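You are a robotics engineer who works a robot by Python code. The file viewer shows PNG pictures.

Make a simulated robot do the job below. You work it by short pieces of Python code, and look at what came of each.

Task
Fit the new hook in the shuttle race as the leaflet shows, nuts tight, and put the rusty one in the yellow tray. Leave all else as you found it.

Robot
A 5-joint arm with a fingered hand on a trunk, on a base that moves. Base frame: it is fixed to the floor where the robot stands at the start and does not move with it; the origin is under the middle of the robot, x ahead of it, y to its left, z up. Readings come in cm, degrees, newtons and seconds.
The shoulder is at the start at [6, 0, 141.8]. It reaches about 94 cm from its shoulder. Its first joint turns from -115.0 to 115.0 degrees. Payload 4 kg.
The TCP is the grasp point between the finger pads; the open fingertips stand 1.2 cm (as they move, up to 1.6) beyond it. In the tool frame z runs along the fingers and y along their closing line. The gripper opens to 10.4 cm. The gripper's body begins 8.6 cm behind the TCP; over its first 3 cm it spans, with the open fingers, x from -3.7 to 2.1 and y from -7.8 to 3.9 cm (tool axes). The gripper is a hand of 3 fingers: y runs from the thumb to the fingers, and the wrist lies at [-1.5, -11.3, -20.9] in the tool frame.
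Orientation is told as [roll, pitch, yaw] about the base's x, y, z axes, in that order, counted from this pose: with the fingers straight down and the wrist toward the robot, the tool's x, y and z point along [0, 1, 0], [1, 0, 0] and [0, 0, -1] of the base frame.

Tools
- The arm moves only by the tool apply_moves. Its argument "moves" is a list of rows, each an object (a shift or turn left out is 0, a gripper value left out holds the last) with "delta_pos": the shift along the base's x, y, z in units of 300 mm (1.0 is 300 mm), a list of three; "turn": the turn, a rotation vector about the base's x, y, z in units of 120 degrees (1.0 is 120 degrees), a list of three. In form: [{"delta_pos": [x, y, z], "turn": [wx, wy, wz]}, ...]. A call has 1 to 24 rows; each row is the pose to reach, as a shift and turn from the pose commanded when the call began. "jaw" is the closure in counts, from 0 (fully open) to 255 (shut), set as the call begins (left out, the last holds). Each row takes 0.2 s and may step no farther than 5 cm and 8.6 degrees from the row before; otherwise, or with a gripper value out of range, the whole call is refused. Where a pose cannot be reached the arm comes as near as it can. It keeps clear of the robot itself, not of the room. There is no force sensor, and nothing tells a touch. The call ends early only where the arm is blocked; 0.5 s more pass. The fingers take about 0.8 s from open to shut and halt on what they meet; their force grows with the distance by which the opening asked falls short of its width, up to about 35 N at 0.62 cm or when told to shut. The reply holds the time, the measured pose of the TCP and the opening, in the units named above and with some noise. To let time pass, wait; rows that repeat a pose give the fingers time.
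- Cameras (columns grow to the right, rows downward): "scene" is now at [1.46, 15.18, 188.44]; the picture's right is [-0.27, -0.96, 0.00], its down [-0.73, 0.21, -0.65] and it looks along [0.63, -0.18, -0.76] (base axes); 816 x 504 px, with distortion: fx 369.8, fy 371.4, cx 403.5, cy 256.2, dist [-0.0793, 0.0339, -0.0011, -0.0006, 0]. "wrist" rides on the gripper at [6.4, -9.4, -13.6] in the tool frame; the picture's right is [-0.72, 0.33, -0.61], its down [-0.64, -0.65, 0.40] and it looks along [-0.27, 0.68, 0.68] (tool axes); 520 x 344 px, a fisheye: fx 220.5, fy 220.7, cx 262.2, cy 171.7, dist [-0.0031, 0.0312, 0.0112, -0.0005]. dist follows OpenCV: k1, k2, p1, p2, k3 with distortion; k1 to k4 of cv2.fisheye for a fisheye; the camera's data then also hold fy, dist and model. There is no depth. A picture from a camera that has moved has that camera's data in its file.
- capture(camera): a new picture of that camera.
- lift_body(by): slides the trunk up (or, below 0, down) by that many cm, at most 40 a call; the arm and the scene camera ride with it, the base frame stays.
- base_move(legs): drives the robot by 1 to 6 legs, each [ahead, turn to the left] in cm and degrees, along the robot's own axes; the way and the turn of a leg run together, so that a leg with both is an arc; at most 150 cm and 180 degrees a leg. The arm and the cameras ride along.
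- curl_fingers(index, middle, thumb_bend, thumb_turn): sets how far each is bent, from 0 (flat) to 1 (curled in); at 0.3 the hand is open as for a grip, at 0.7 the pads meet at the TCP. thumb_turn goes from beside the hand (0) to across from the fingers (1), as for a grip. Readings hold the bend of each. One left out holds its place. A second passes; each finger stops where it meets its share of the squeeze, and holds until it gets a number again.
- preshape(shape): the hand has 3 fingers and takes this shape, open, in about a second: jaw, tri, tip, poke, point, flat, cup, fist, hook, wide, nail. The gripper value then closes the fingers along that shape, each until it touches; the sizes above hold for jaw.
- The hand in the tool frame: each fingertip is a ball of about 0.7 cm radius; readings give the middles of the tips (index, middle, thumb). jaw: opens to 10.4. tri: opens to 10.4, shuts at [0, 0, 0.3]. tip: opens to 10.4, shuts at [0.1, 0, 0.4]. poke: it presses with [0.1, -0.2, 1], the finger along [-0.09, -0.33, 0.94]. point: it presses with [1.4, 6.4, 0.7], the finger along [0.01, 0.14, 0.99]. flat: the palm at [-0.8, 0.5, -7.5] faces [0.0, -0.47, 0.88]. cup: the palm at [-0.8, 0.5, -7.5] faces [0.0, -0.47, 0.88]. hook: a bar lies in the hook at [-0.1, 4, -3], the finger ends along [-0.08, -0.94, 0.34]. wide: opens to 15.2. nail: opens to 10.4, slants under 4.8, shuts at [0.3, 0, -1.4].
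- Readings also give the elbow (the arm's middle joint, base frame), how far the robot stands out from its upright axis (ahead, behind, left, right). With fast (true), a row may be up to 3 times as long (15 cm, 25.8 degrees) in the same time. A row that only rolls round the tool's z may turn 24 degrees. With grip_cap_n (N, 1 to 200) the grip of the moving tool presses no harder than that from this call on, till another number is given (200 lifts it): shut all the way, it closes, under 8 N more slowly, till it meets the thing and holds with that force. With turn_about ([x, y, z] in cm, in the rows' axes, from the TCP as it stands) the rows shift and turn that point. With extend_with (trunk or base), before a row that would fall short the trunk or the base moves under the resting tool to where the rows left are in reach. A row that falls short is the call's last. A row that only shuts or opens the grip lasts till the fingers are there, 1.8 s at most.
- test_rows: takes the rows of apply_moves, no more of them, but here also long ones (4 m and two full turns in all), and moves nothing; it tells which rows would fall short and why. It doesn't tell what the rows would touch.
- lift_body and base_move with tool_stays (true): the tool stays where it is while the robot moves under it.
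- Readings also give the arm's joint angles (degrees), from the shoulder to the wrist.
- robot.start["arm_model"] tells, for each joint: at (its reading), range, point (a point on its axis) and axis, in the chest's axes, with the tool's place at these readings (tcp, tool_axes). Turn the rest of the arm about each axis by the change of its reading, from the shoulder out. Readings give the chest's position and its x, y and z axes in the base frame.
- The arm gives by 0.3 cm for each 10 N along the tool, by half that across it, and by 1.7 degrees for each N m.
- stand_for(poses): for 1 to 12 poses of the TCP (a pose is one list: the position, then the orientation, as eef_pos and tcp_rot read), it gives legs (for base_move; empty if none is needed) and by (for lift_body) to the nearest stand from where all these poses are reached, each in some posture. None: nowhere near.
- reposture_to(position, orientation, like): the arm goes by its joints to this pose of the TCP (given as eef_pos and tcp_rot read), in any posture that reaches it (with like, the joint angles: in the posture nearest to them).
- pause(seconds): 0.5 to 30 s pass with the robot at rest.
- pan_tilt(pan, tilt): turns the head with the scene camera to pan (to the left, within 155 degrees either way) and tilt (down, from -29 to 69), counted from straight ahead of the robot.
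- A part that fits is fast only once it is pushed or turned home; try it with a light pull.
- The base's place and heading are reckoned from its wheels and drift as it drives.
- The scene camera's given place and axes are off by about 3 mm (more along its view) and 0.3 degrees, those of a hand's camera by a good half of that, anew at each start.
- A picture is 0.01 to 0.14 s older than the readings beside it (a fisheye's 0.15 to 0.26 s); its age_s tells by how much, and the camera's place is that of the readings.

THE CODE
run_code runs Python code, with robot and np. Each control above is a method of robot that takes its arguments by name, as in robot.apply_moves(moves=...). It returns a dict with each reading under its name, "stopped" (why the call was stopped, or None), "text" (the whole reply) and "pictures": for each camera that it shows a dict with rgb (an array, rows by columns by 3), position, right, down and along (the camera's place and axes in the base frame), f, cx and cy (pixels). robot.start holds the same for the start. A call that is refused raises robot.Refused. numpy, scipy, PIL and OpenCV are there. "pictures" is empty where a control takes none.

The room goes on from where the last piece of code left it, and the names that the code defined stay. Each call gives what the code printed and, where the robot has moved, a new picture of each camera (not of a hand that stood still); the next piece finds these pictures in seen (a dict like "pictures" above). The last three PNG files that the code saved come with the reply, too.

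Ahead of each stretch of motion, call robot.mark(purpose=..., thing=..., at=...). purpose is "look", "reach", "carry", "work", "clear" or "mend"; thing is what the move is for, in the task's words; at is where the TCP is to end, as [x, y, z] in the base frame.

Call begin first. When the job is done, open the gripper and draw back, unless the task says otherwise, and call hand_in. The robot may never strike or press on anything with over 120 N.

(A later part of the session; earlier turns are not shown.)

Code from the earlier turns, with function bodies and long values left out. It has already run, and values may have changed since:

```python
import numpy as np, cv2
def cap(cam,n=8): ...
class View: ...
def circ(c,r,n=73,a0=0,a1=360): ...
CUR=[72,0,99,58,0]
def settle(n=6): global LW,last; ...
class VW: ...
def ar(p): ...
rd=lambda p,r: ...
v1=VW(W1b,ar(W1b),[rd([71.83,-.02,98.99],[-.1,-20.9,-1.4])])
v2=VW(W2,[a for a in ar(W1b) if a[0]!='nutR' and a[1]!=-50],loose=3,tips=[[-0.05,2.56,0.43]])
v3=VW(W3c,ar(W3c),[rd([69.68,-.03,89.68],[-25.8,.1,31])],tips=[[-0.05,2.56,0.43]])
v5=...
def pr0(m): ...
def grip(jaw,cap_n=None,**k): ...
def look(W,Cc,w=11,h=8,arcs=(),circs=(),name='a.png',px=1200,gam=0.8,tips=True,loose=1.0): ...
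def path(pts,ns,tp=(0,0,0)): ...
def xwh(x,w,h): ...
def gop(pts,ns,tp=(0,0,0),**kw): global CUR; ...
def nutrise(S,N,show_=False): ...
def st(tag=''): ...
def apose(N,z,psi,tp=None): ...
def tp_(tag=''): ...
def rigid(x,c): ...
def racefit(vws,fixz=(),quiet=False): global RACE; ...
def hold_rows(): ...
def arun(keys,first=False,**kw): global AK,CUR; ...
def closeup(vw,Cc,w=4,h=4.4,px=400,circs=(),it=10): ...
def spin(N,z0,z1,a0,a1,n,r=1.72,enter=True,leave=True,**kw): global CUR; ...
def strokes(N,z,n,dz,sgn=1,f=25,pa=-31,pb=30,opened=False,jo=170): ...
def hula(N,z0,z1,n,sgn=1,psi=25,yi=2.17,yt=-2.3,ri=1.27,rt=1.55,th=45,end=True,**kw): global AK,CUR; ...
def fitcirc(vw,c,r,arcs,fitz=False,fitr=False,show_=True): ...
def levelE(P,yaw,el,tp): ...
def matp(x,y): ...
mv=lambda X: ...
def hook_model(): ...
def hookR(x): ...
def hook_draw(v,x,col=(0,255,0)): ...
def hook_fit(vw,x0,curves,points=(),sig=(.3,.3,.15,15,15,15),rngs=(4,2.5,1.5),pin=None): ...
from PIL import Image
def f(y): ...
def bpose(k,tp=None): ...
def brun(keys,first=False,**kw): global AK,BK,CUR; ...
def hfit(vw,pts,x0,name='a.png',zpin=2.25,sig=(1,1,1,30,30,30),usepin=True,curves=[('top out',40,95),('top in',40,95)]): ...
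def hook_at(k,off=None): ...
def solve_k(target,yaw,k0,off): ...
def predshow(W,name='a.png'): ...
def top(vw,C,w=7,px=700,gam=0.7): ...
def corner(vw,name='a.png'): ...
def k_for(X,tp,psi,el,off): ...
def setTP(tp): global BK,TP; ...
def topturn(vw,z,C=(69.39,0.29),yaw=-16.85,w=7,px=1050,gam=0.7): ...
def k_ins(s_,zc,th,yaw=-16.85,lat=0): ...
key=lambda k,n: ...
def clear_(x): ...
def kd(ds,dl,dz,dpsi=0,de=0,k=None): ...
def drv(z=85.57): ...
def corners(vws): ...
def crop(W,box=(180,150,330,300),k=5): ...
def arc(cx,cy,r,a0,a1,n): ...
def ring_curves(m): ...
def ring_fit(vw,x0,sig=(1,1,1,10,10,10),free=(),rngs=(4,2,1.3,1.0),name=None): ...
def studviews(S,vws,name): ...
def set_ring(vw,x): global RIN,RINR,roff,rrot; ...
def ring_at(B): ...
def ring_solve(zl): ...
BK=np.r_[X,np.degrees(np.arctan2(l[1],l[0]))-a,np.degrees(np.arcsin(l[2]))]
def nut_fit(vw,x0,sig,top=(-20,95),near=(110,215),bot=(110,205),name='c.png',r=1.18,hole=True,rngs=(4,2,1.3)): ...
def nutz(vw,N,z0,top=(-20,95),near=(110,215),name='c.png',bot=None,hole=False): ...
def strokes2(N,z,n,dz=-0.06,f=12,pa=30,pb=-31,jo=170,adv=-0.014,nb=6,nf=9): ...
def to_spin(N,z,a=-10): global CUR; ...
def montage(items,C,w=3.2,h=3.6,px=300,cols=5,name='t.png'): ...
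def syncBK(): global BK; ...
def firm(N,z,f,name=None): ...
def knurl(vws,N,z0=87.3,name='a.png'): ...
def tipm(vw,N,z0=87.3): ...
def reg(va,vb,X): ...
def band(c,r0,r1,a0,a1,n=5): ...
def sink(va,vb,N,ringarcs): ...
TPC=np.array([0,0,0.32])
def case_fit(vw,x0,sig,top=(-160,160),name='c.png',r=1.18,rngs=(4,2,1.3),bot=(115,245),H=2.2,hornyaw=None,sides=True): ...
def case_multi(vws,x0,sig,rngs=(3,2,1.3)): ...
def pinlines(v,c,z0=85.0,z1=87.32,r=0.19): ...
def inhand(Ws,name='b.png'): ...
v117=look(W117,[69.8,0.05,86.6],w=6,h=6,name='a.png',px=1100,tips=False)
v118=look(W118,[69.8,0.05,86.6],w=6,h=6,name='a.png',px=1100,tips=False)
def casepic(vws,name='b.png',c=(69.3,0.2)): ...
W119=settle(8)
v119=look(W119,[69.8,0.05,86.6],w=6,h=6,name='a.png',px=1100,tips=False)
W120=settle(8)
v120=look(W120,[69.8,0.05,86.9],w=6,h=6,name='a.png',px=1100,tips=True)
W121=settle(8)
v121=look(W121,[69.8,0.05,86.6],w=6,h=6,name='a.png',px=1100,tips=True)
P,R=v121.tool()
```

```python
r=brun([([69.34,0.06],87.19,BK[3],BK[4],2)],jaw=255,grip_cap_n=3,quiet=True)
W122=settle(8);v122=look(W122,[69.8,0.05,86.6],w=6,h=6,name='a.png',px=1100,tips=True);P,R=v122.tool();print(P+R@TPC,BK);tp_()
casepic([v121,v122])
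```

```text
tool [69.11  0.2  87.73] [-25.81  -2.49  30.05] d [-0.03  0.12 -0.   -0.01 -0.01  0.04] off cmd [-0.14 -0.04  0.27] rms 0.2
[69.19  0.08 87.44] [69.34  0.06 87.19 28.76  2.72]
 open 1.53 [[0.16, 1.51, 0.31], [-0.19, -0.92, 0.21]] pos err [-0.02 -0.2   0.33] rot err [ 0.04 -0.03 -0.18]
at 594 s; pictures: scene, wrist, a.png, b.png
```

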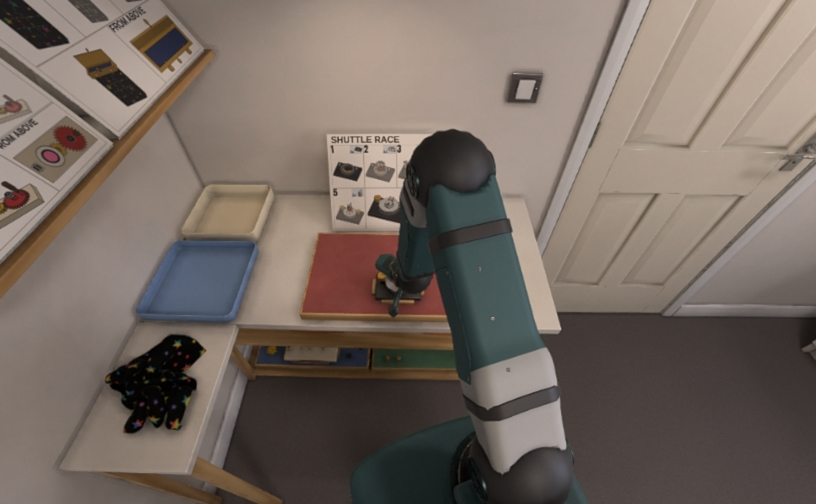

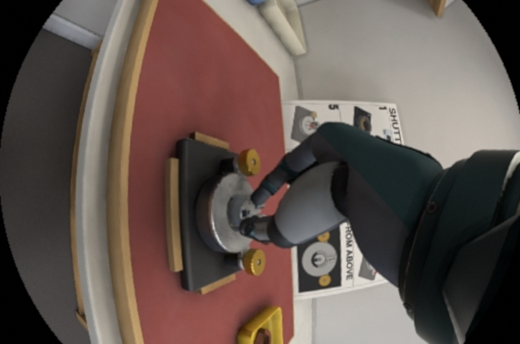

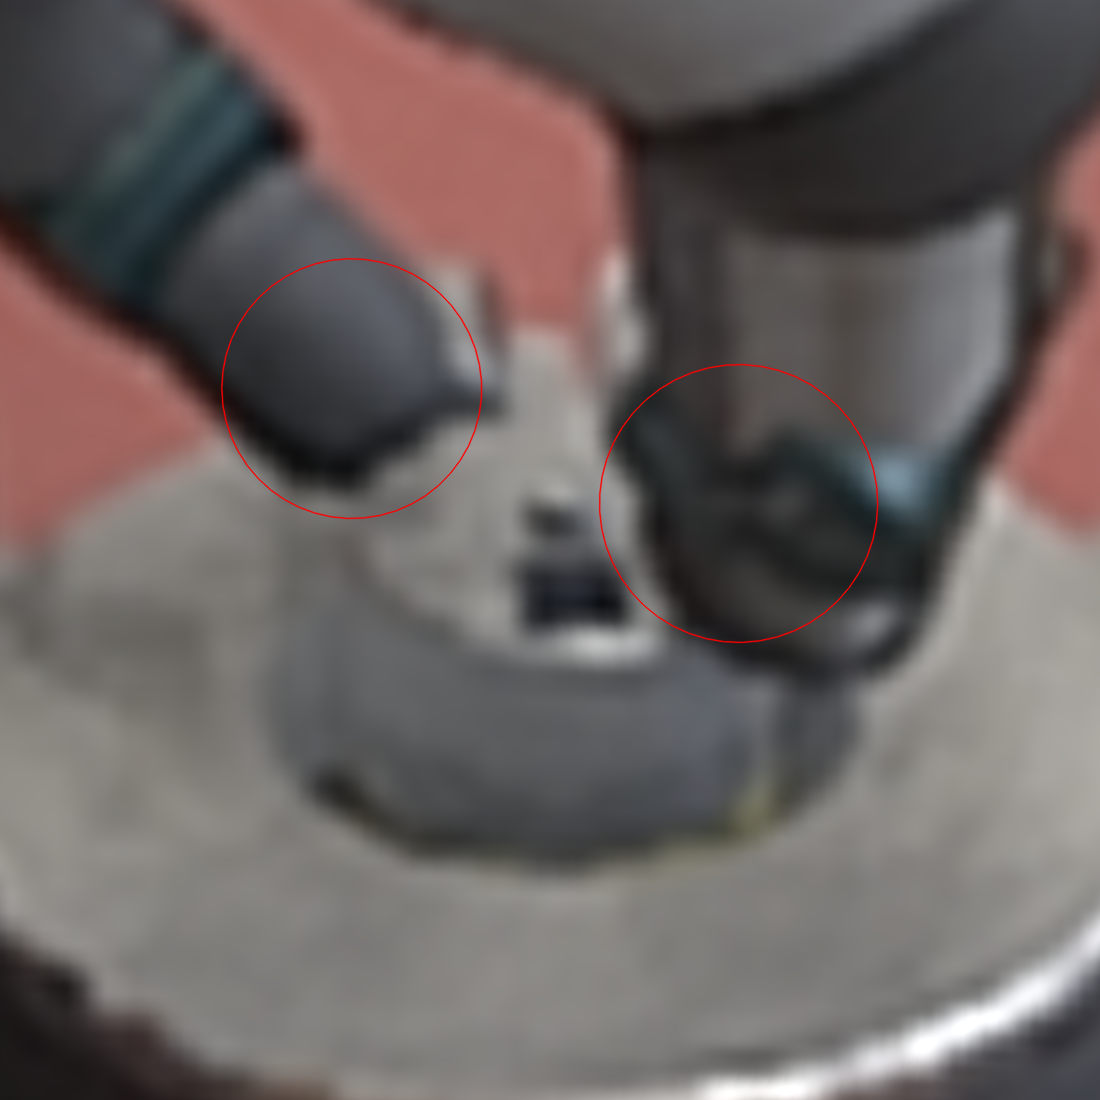

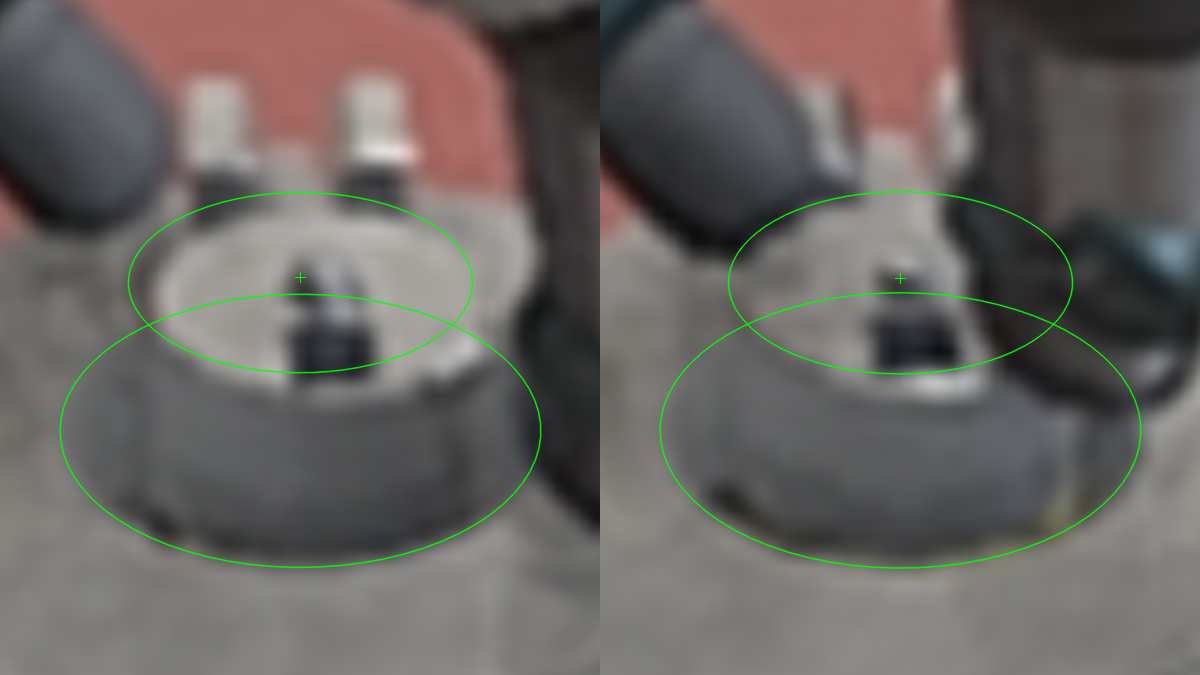

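```python
robot.mark(purpose='clear',thing='bobbin case',at=[69.2,0.1,91.3])
r=brun([(BK[:2],87.8,BK[3],BK[4],1),(BK[:2],91.0,BK[3],BK[4],5)],jaw=150,grip_cap_n=8,quiet=True)
W123=settle(10);v123=look(W123,[69.8,0.05,86.4],w=13,h=9,name='a.png',px=1500,tips=False);P,R=v123.tool();print(P+R@TPC,BK);tp_()
casepic([v5,v121,v123])
```

```text
tool [69.22  0.21 91.31] [-25.85  -2.51  30.03] d [ 0.01 -0.06 -0.03 -0.04 -0.01 -0.  ] off cmd [-0.03 -0.03  0.04] rms 0.17
[69.3   0.09 91.02] [69.34  0.06 91.   28.76  2.72]
 open 4.17 [[-0.01, 2.94, 0.36], [-0.04, -2.94, 0.36]] pos err [-0.04  0.06  0.09] rot err [ 0.04 -0.03 -0.08]
at 596 s; pictures: scene, wrist, a.png, b.png
```

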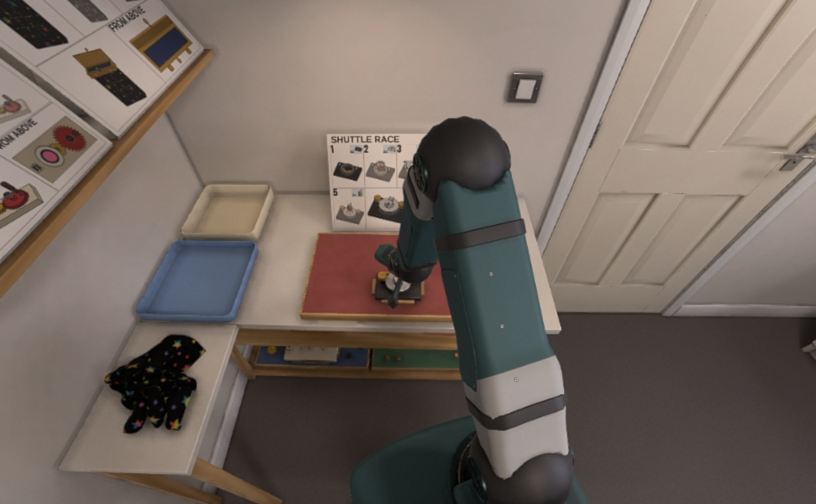

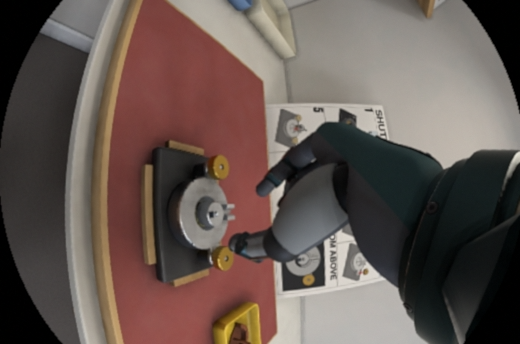

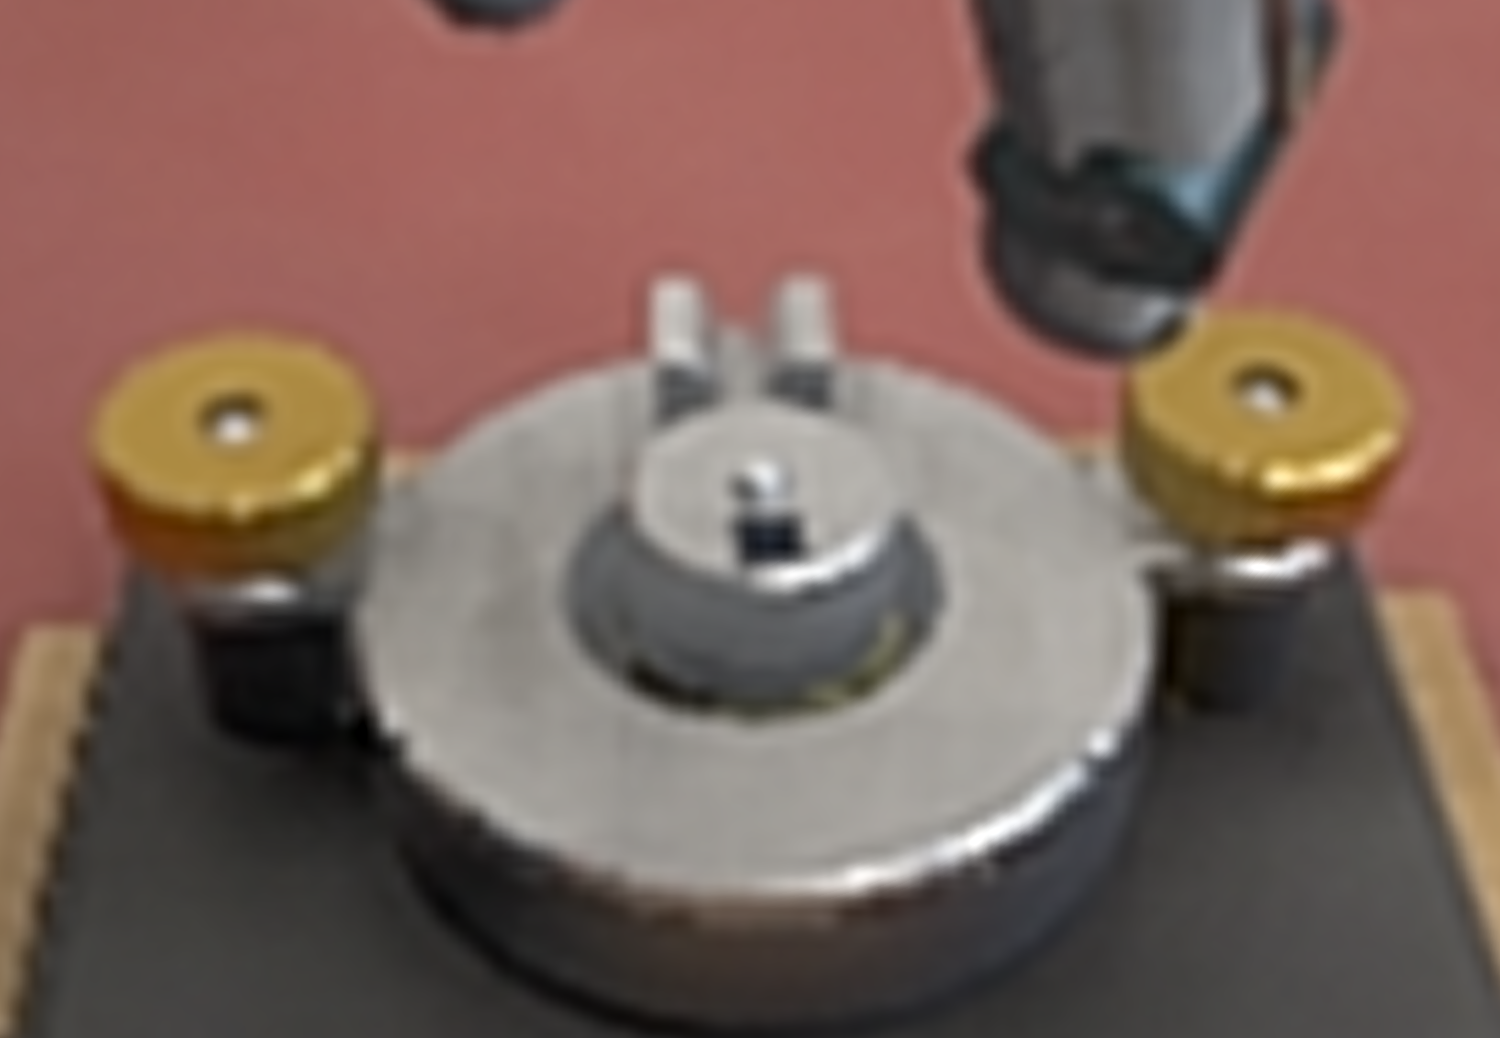

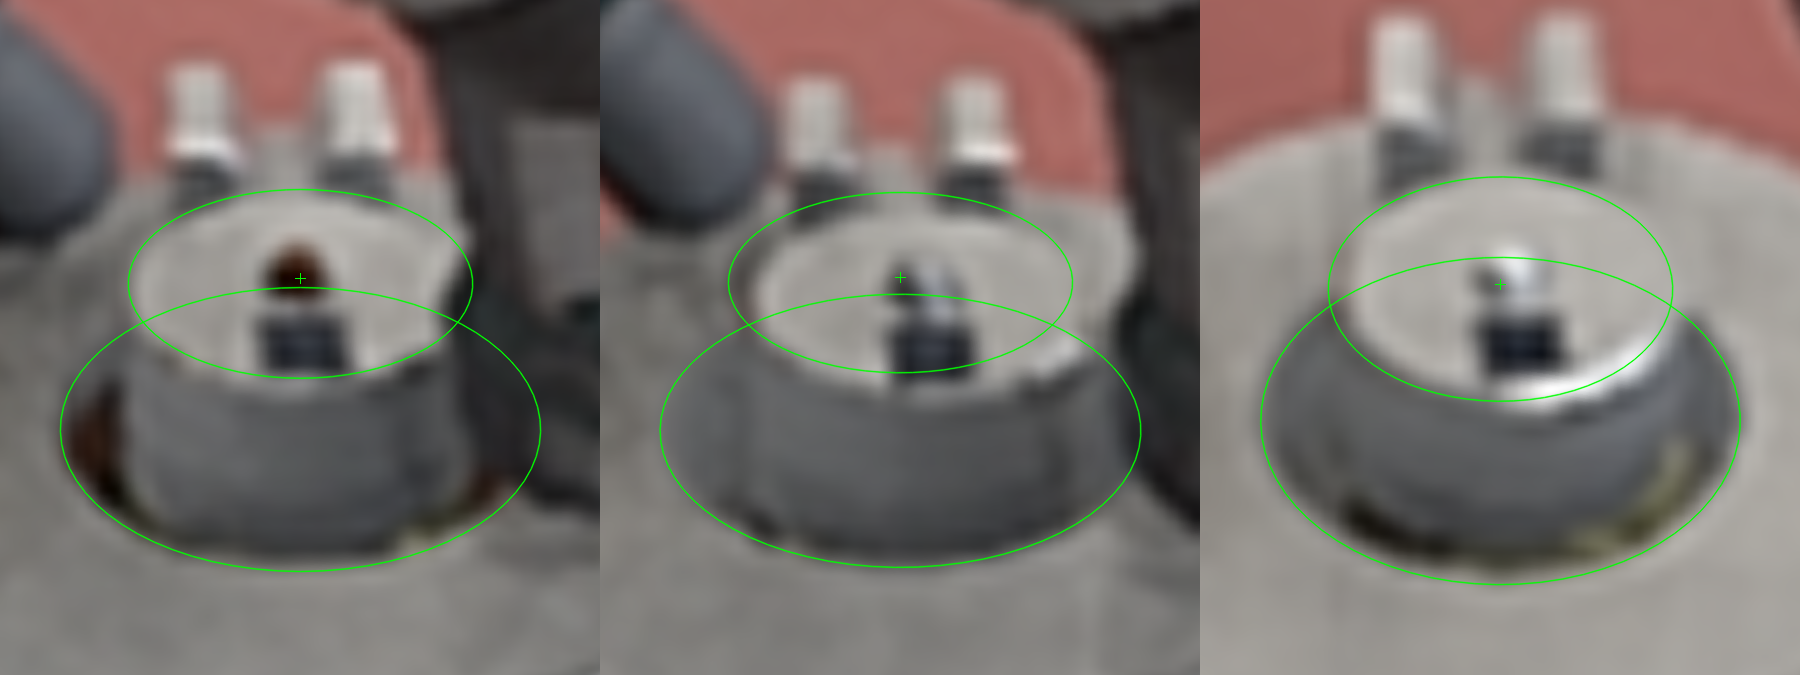

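```python
names=[k for k in ('v0','v1','v2','v3','v4','v5','v6','v7') if k in globals()]
for k in names:
    o=globals()[k]
    try: print(k,o.cam()['position'].round(2))
    except Exception as e: print(k,type(o),e)
print(v123.cam()['position'])
```

```text
v0 [ 21.84  -0.45 103.35]
v1 [ 58.12   6.69 108.39]
v2 [ 60.15   6.56 105.77]
v3 [55.29  5.02 99.23]
v5 [55.2   5.33 96.98]
v6 [54.86  5.32 97.03]
v7 [ 54.81   5.38 100.49]
[ 54.64   5.29 100.46]
at 596 s; pictures: none, as the robot has not moved
```

```python
ims=[]
for vw,c0 in ((v3,[69.36,0.22]),(v123,[69.30,0.2])):
    c=fitcirc(vw,[*c0,86.03],1.63,[(100,260)])
    v=View(vw.pic(),[c[0]+0.4,c[1]-0.12,86.3],12.5,h=6,px=1600,gam=0.8)
    v.dot([c[0],c[1],87.17])
    for n in ([71.44,4.05],[68.9,-4.35]): v.line(circ([n[0]+c[0]-69.3,n[1]+c[1]-0.2,87.3],1.18))
    v.save('b.png');ims.append(np.array(Image.open('b.png').convert('RGB')))
Image.fromarray(np.vstack(ims)).save('b.png')
for vw in (v3,v123):
    for n in ([71.44,4.05],[68.9,-4.35]):
        try: nut_fit(vw,[*n,87.3,0,0],[.3,.3,.3,.5,.5],name=None)
        except Exception as e: print(e)
```

```text
circle [69.35  0.2  86.03] 1.63 n 26 med res 0.09
circle [69.38  0.17 86.03] 1.63 n 26 med res 0.09
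nut [71.356, 4.122, 87.39, 0.424, -0.324] +- [0.12, 0.01, 0.09, 0.58, 0.47] bottom [71.36  4.13 86.12] pinch pt in tool [3.45 3.66 1.04]
nut [68.853, -4.393, 87.269, -0.408, -0.263] +- [0.12, 0.08, 0.11, 0.59, 0.52] bottom [68.86 -4.4  86.  ] pinch pt in tool [-1.9  -2.88  3.78]
nut [71.255, 4.071, 87.454, 0.758, -0.375] +- [0.16, 0.01, 0.13, 0.82, 0.52] bottom [71.26  4.09 86.18] pinch pt in tool [3.93 3.52 2.78]
nut [68.636, -4.264, 87.517, 0.037, 0.064] +- [0.12, 0.08, 0.11, 0.45, 0.45] bottom [68.63 -4.26 86.25] pinch pt in tool [-1.53 -2.92  5.04]
at 596 s; pictures: b.png
```

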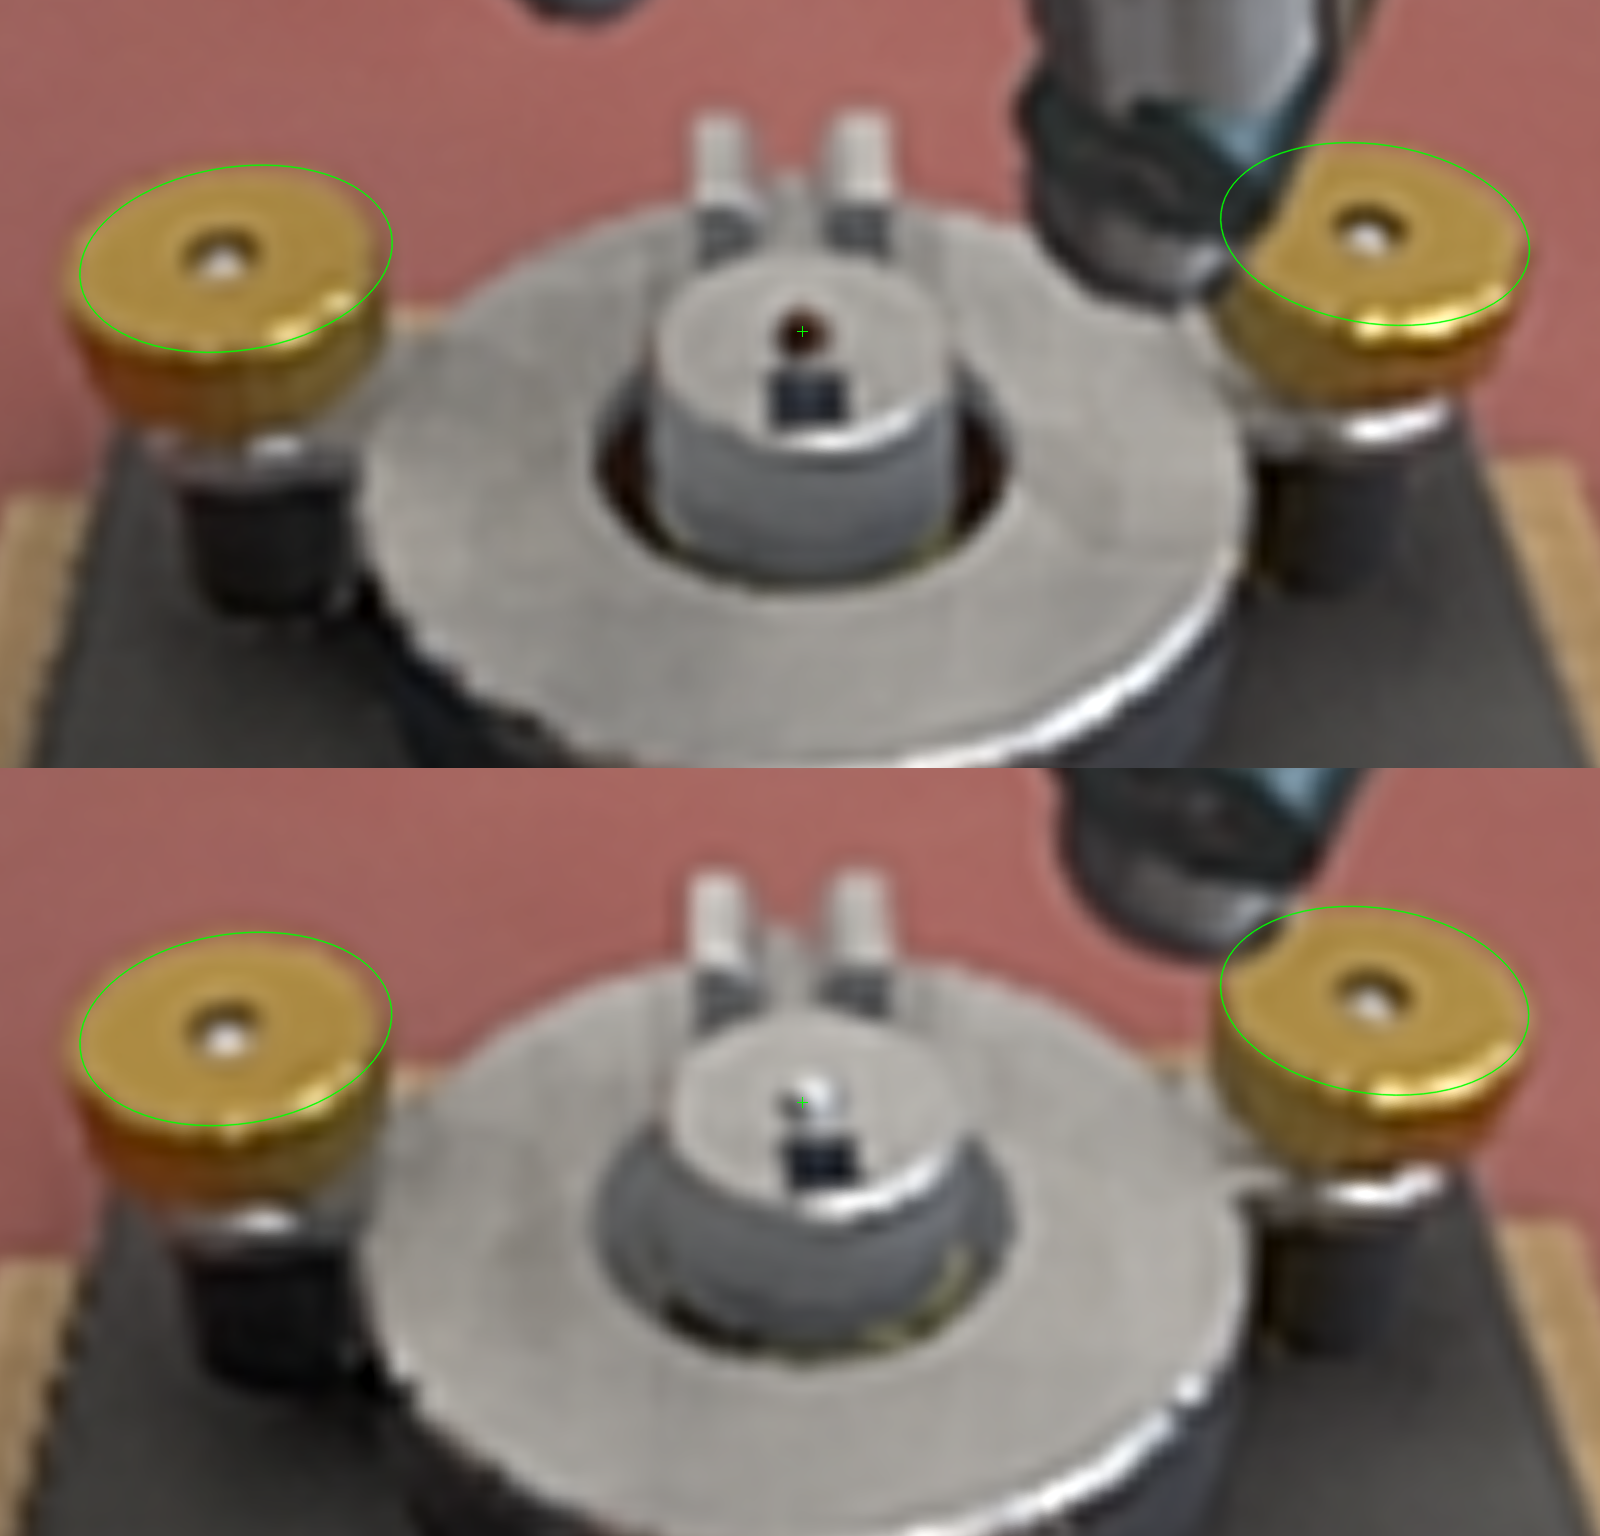

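```python
o=CUR[3:5]
robot.mark(purpose='clear',thing='shuttle race',at=[64.0,0.1,106.3])
r=gop([[68.3,0.1,96.5,*o],[64.0,0.1,106.0,*o]],[3,5],TPC,jaw=0,grip_cap_n=200,quiet=True)
W124=settle(10);v124=look(W124,[70.5,-3.0,85.0],w=34,h=24,name='a.png',px=1500,tips=False);tp_()
v=View(v124.pic(),[69.7,0.05,86.3],12.5,h=9,px=1200,gam=0.8);v.dot([69.3,0.15,87.17]);v.save('b.png')
sc=cap('scene',8);s0=robot.start['pictures']['scene']
print(s0['position'],sc['position'])
Image.fromarray(np.vstack([s0['rgb'],sc['rgb']]).astype(np.uint8)).save('c.png')
```

```text
tool [ 63.85   0.27 106.19] [-25.86  -2.58  30.12] d [-0.02 -0.02  0.   -0.02 -0.07 -0.01] off cmd [-0.07  0.05 -0.1 ] rms 0.2
 open 9.19 [[0.02, 5.8, 0.27], [0.06, -5.93, 0.17]] pos err [ 0.05  0.07 -0.06] rot err [ 0.04 -0.03 -0.1 ]
[  1.46  15.18 188.44] [ 11.5   15.16 166.45]
at 604 s; pictures: scene, wrist, a.png, b.png, c.png
```

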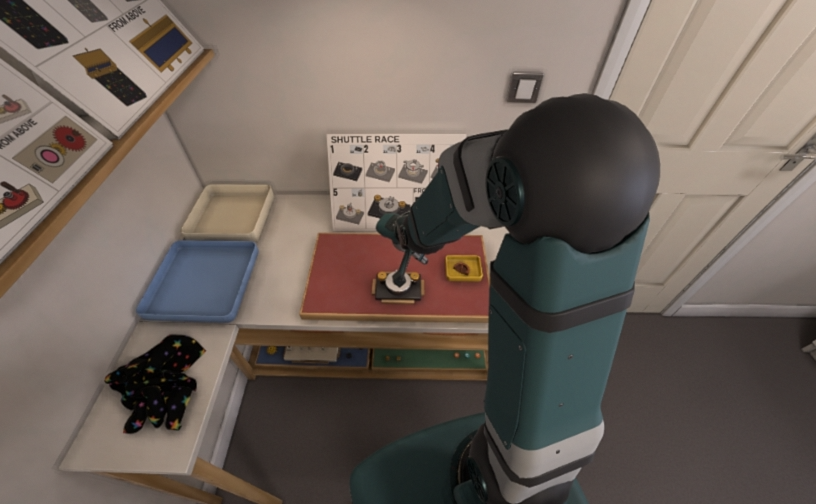

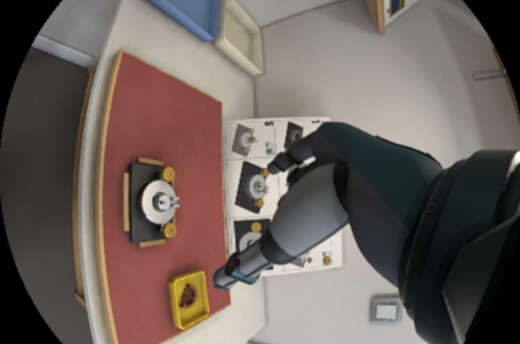

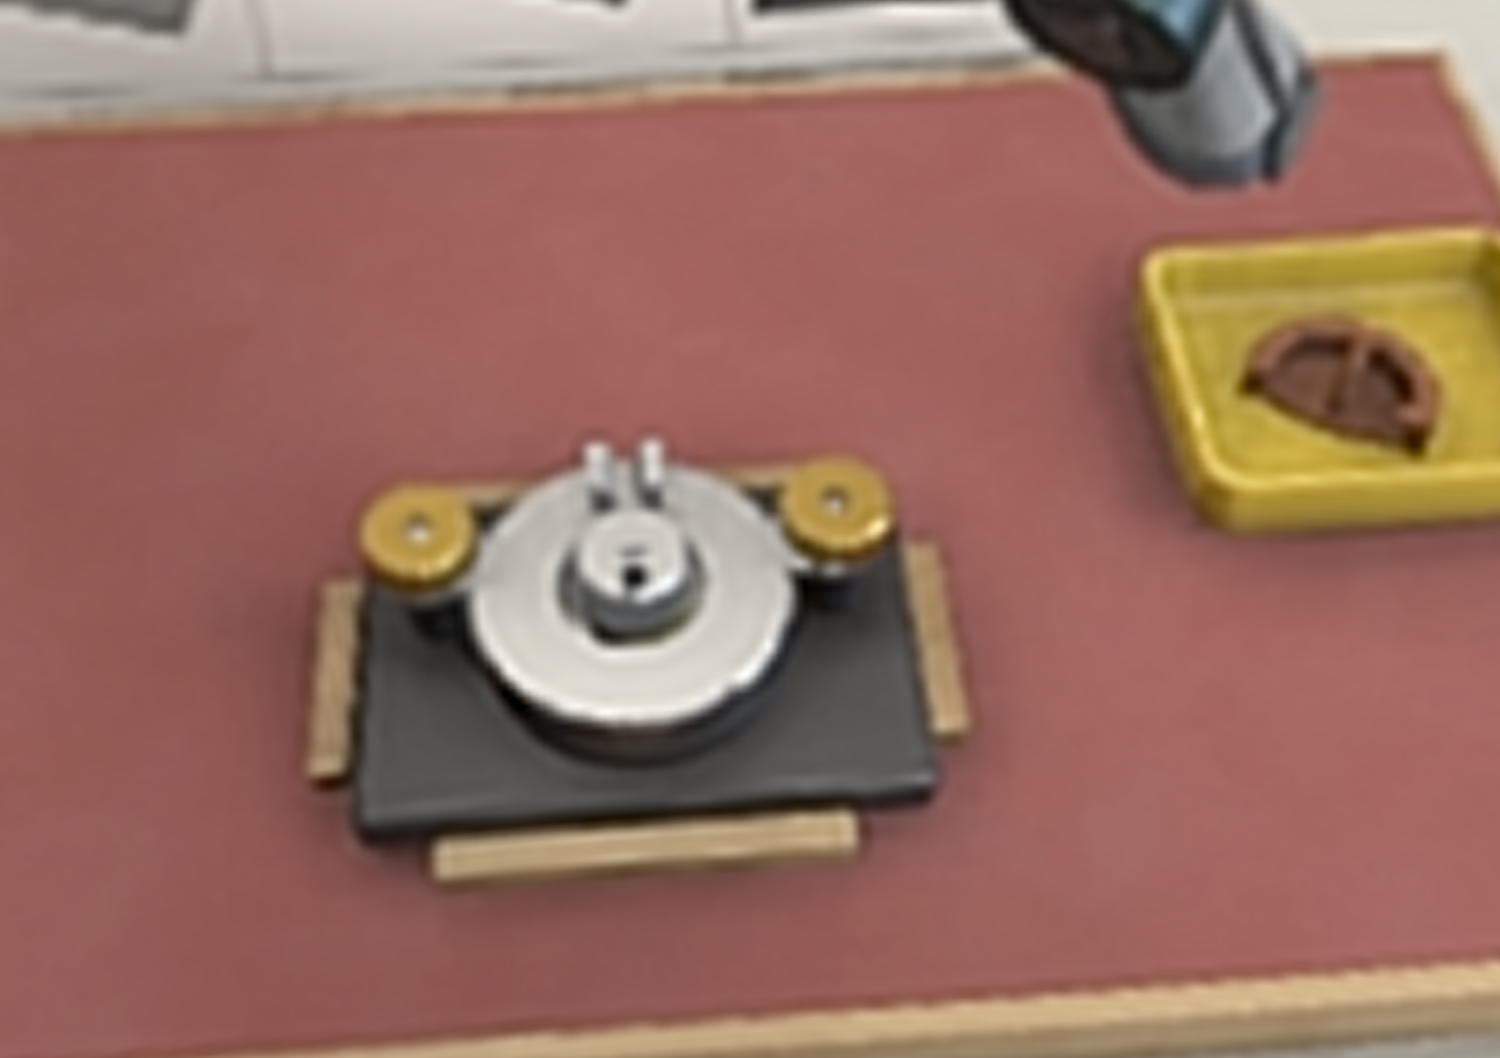

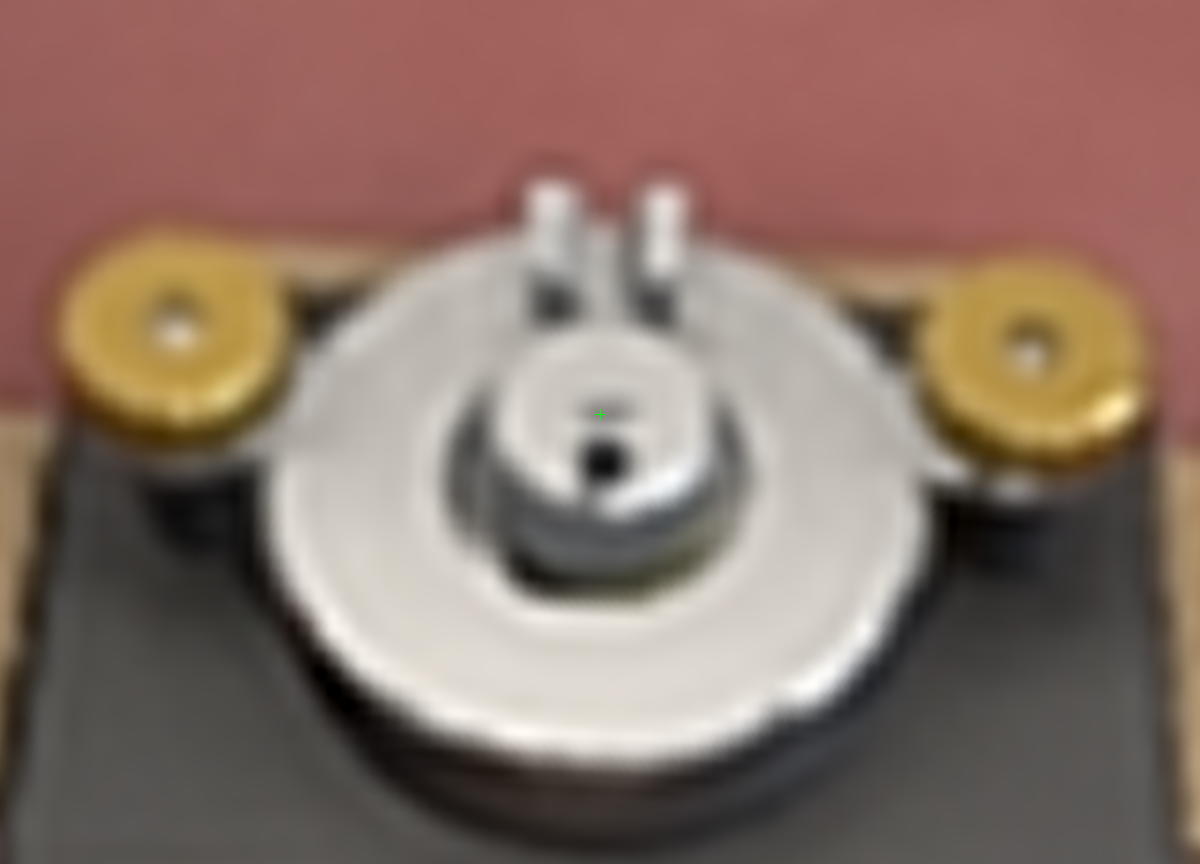

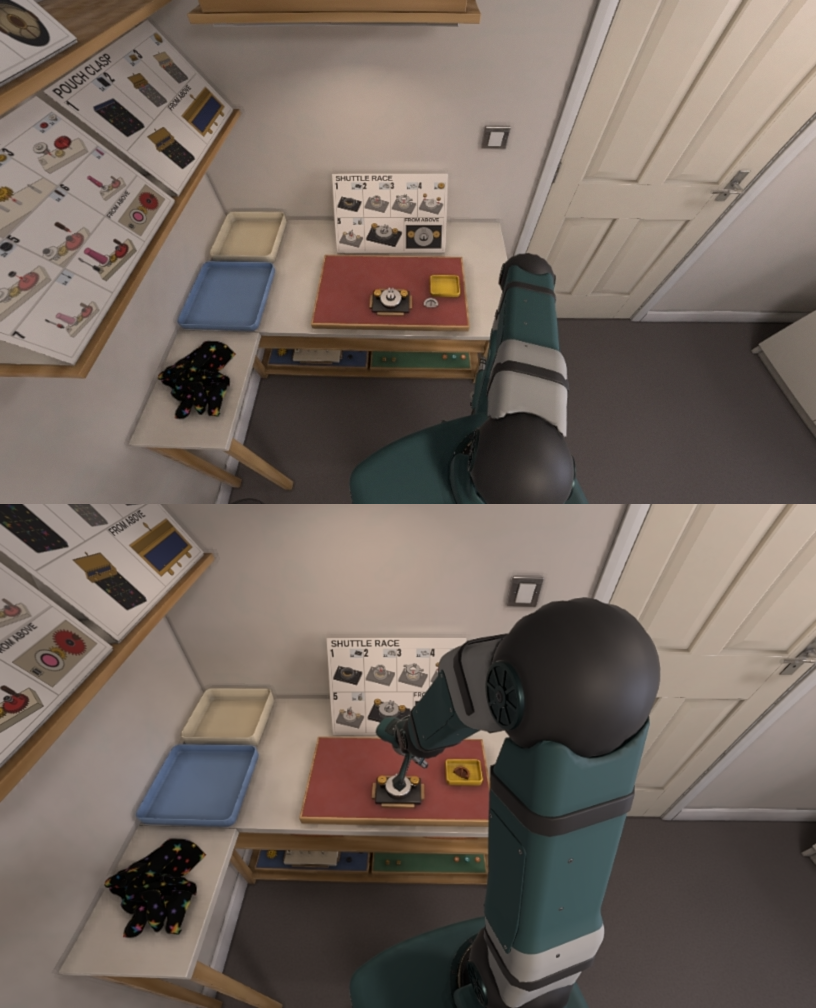

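```python
ims=[]
for vw in (v1,v2,v124):
    v=View(vw.pic(),[69.4,0.15,86.3],7.5,h=7.5,px=600,gam=0.7);v.dot([69.33,0.18,87.17]);v.save('a.png');ims.append(np.array(Image.open('a.png').convert('RGB')))
Image.fromarray(np.hstack(ims)).save('a.png');print(v124.cam()['position'])
```

```text
[ 49.25   5.33 115.32]
at 604 s; pictures: a.png
```

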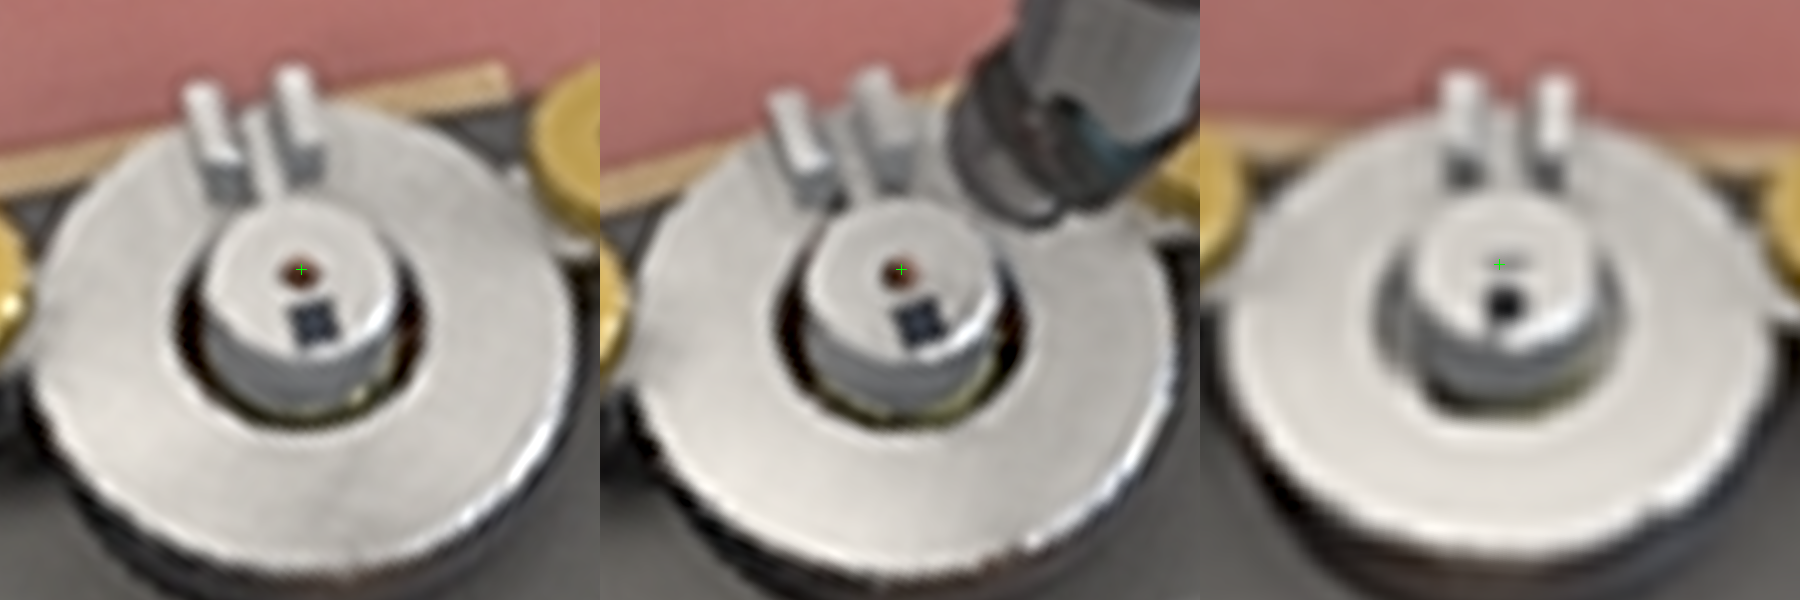

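Request:
hand_in()

```text
Handed in.
```

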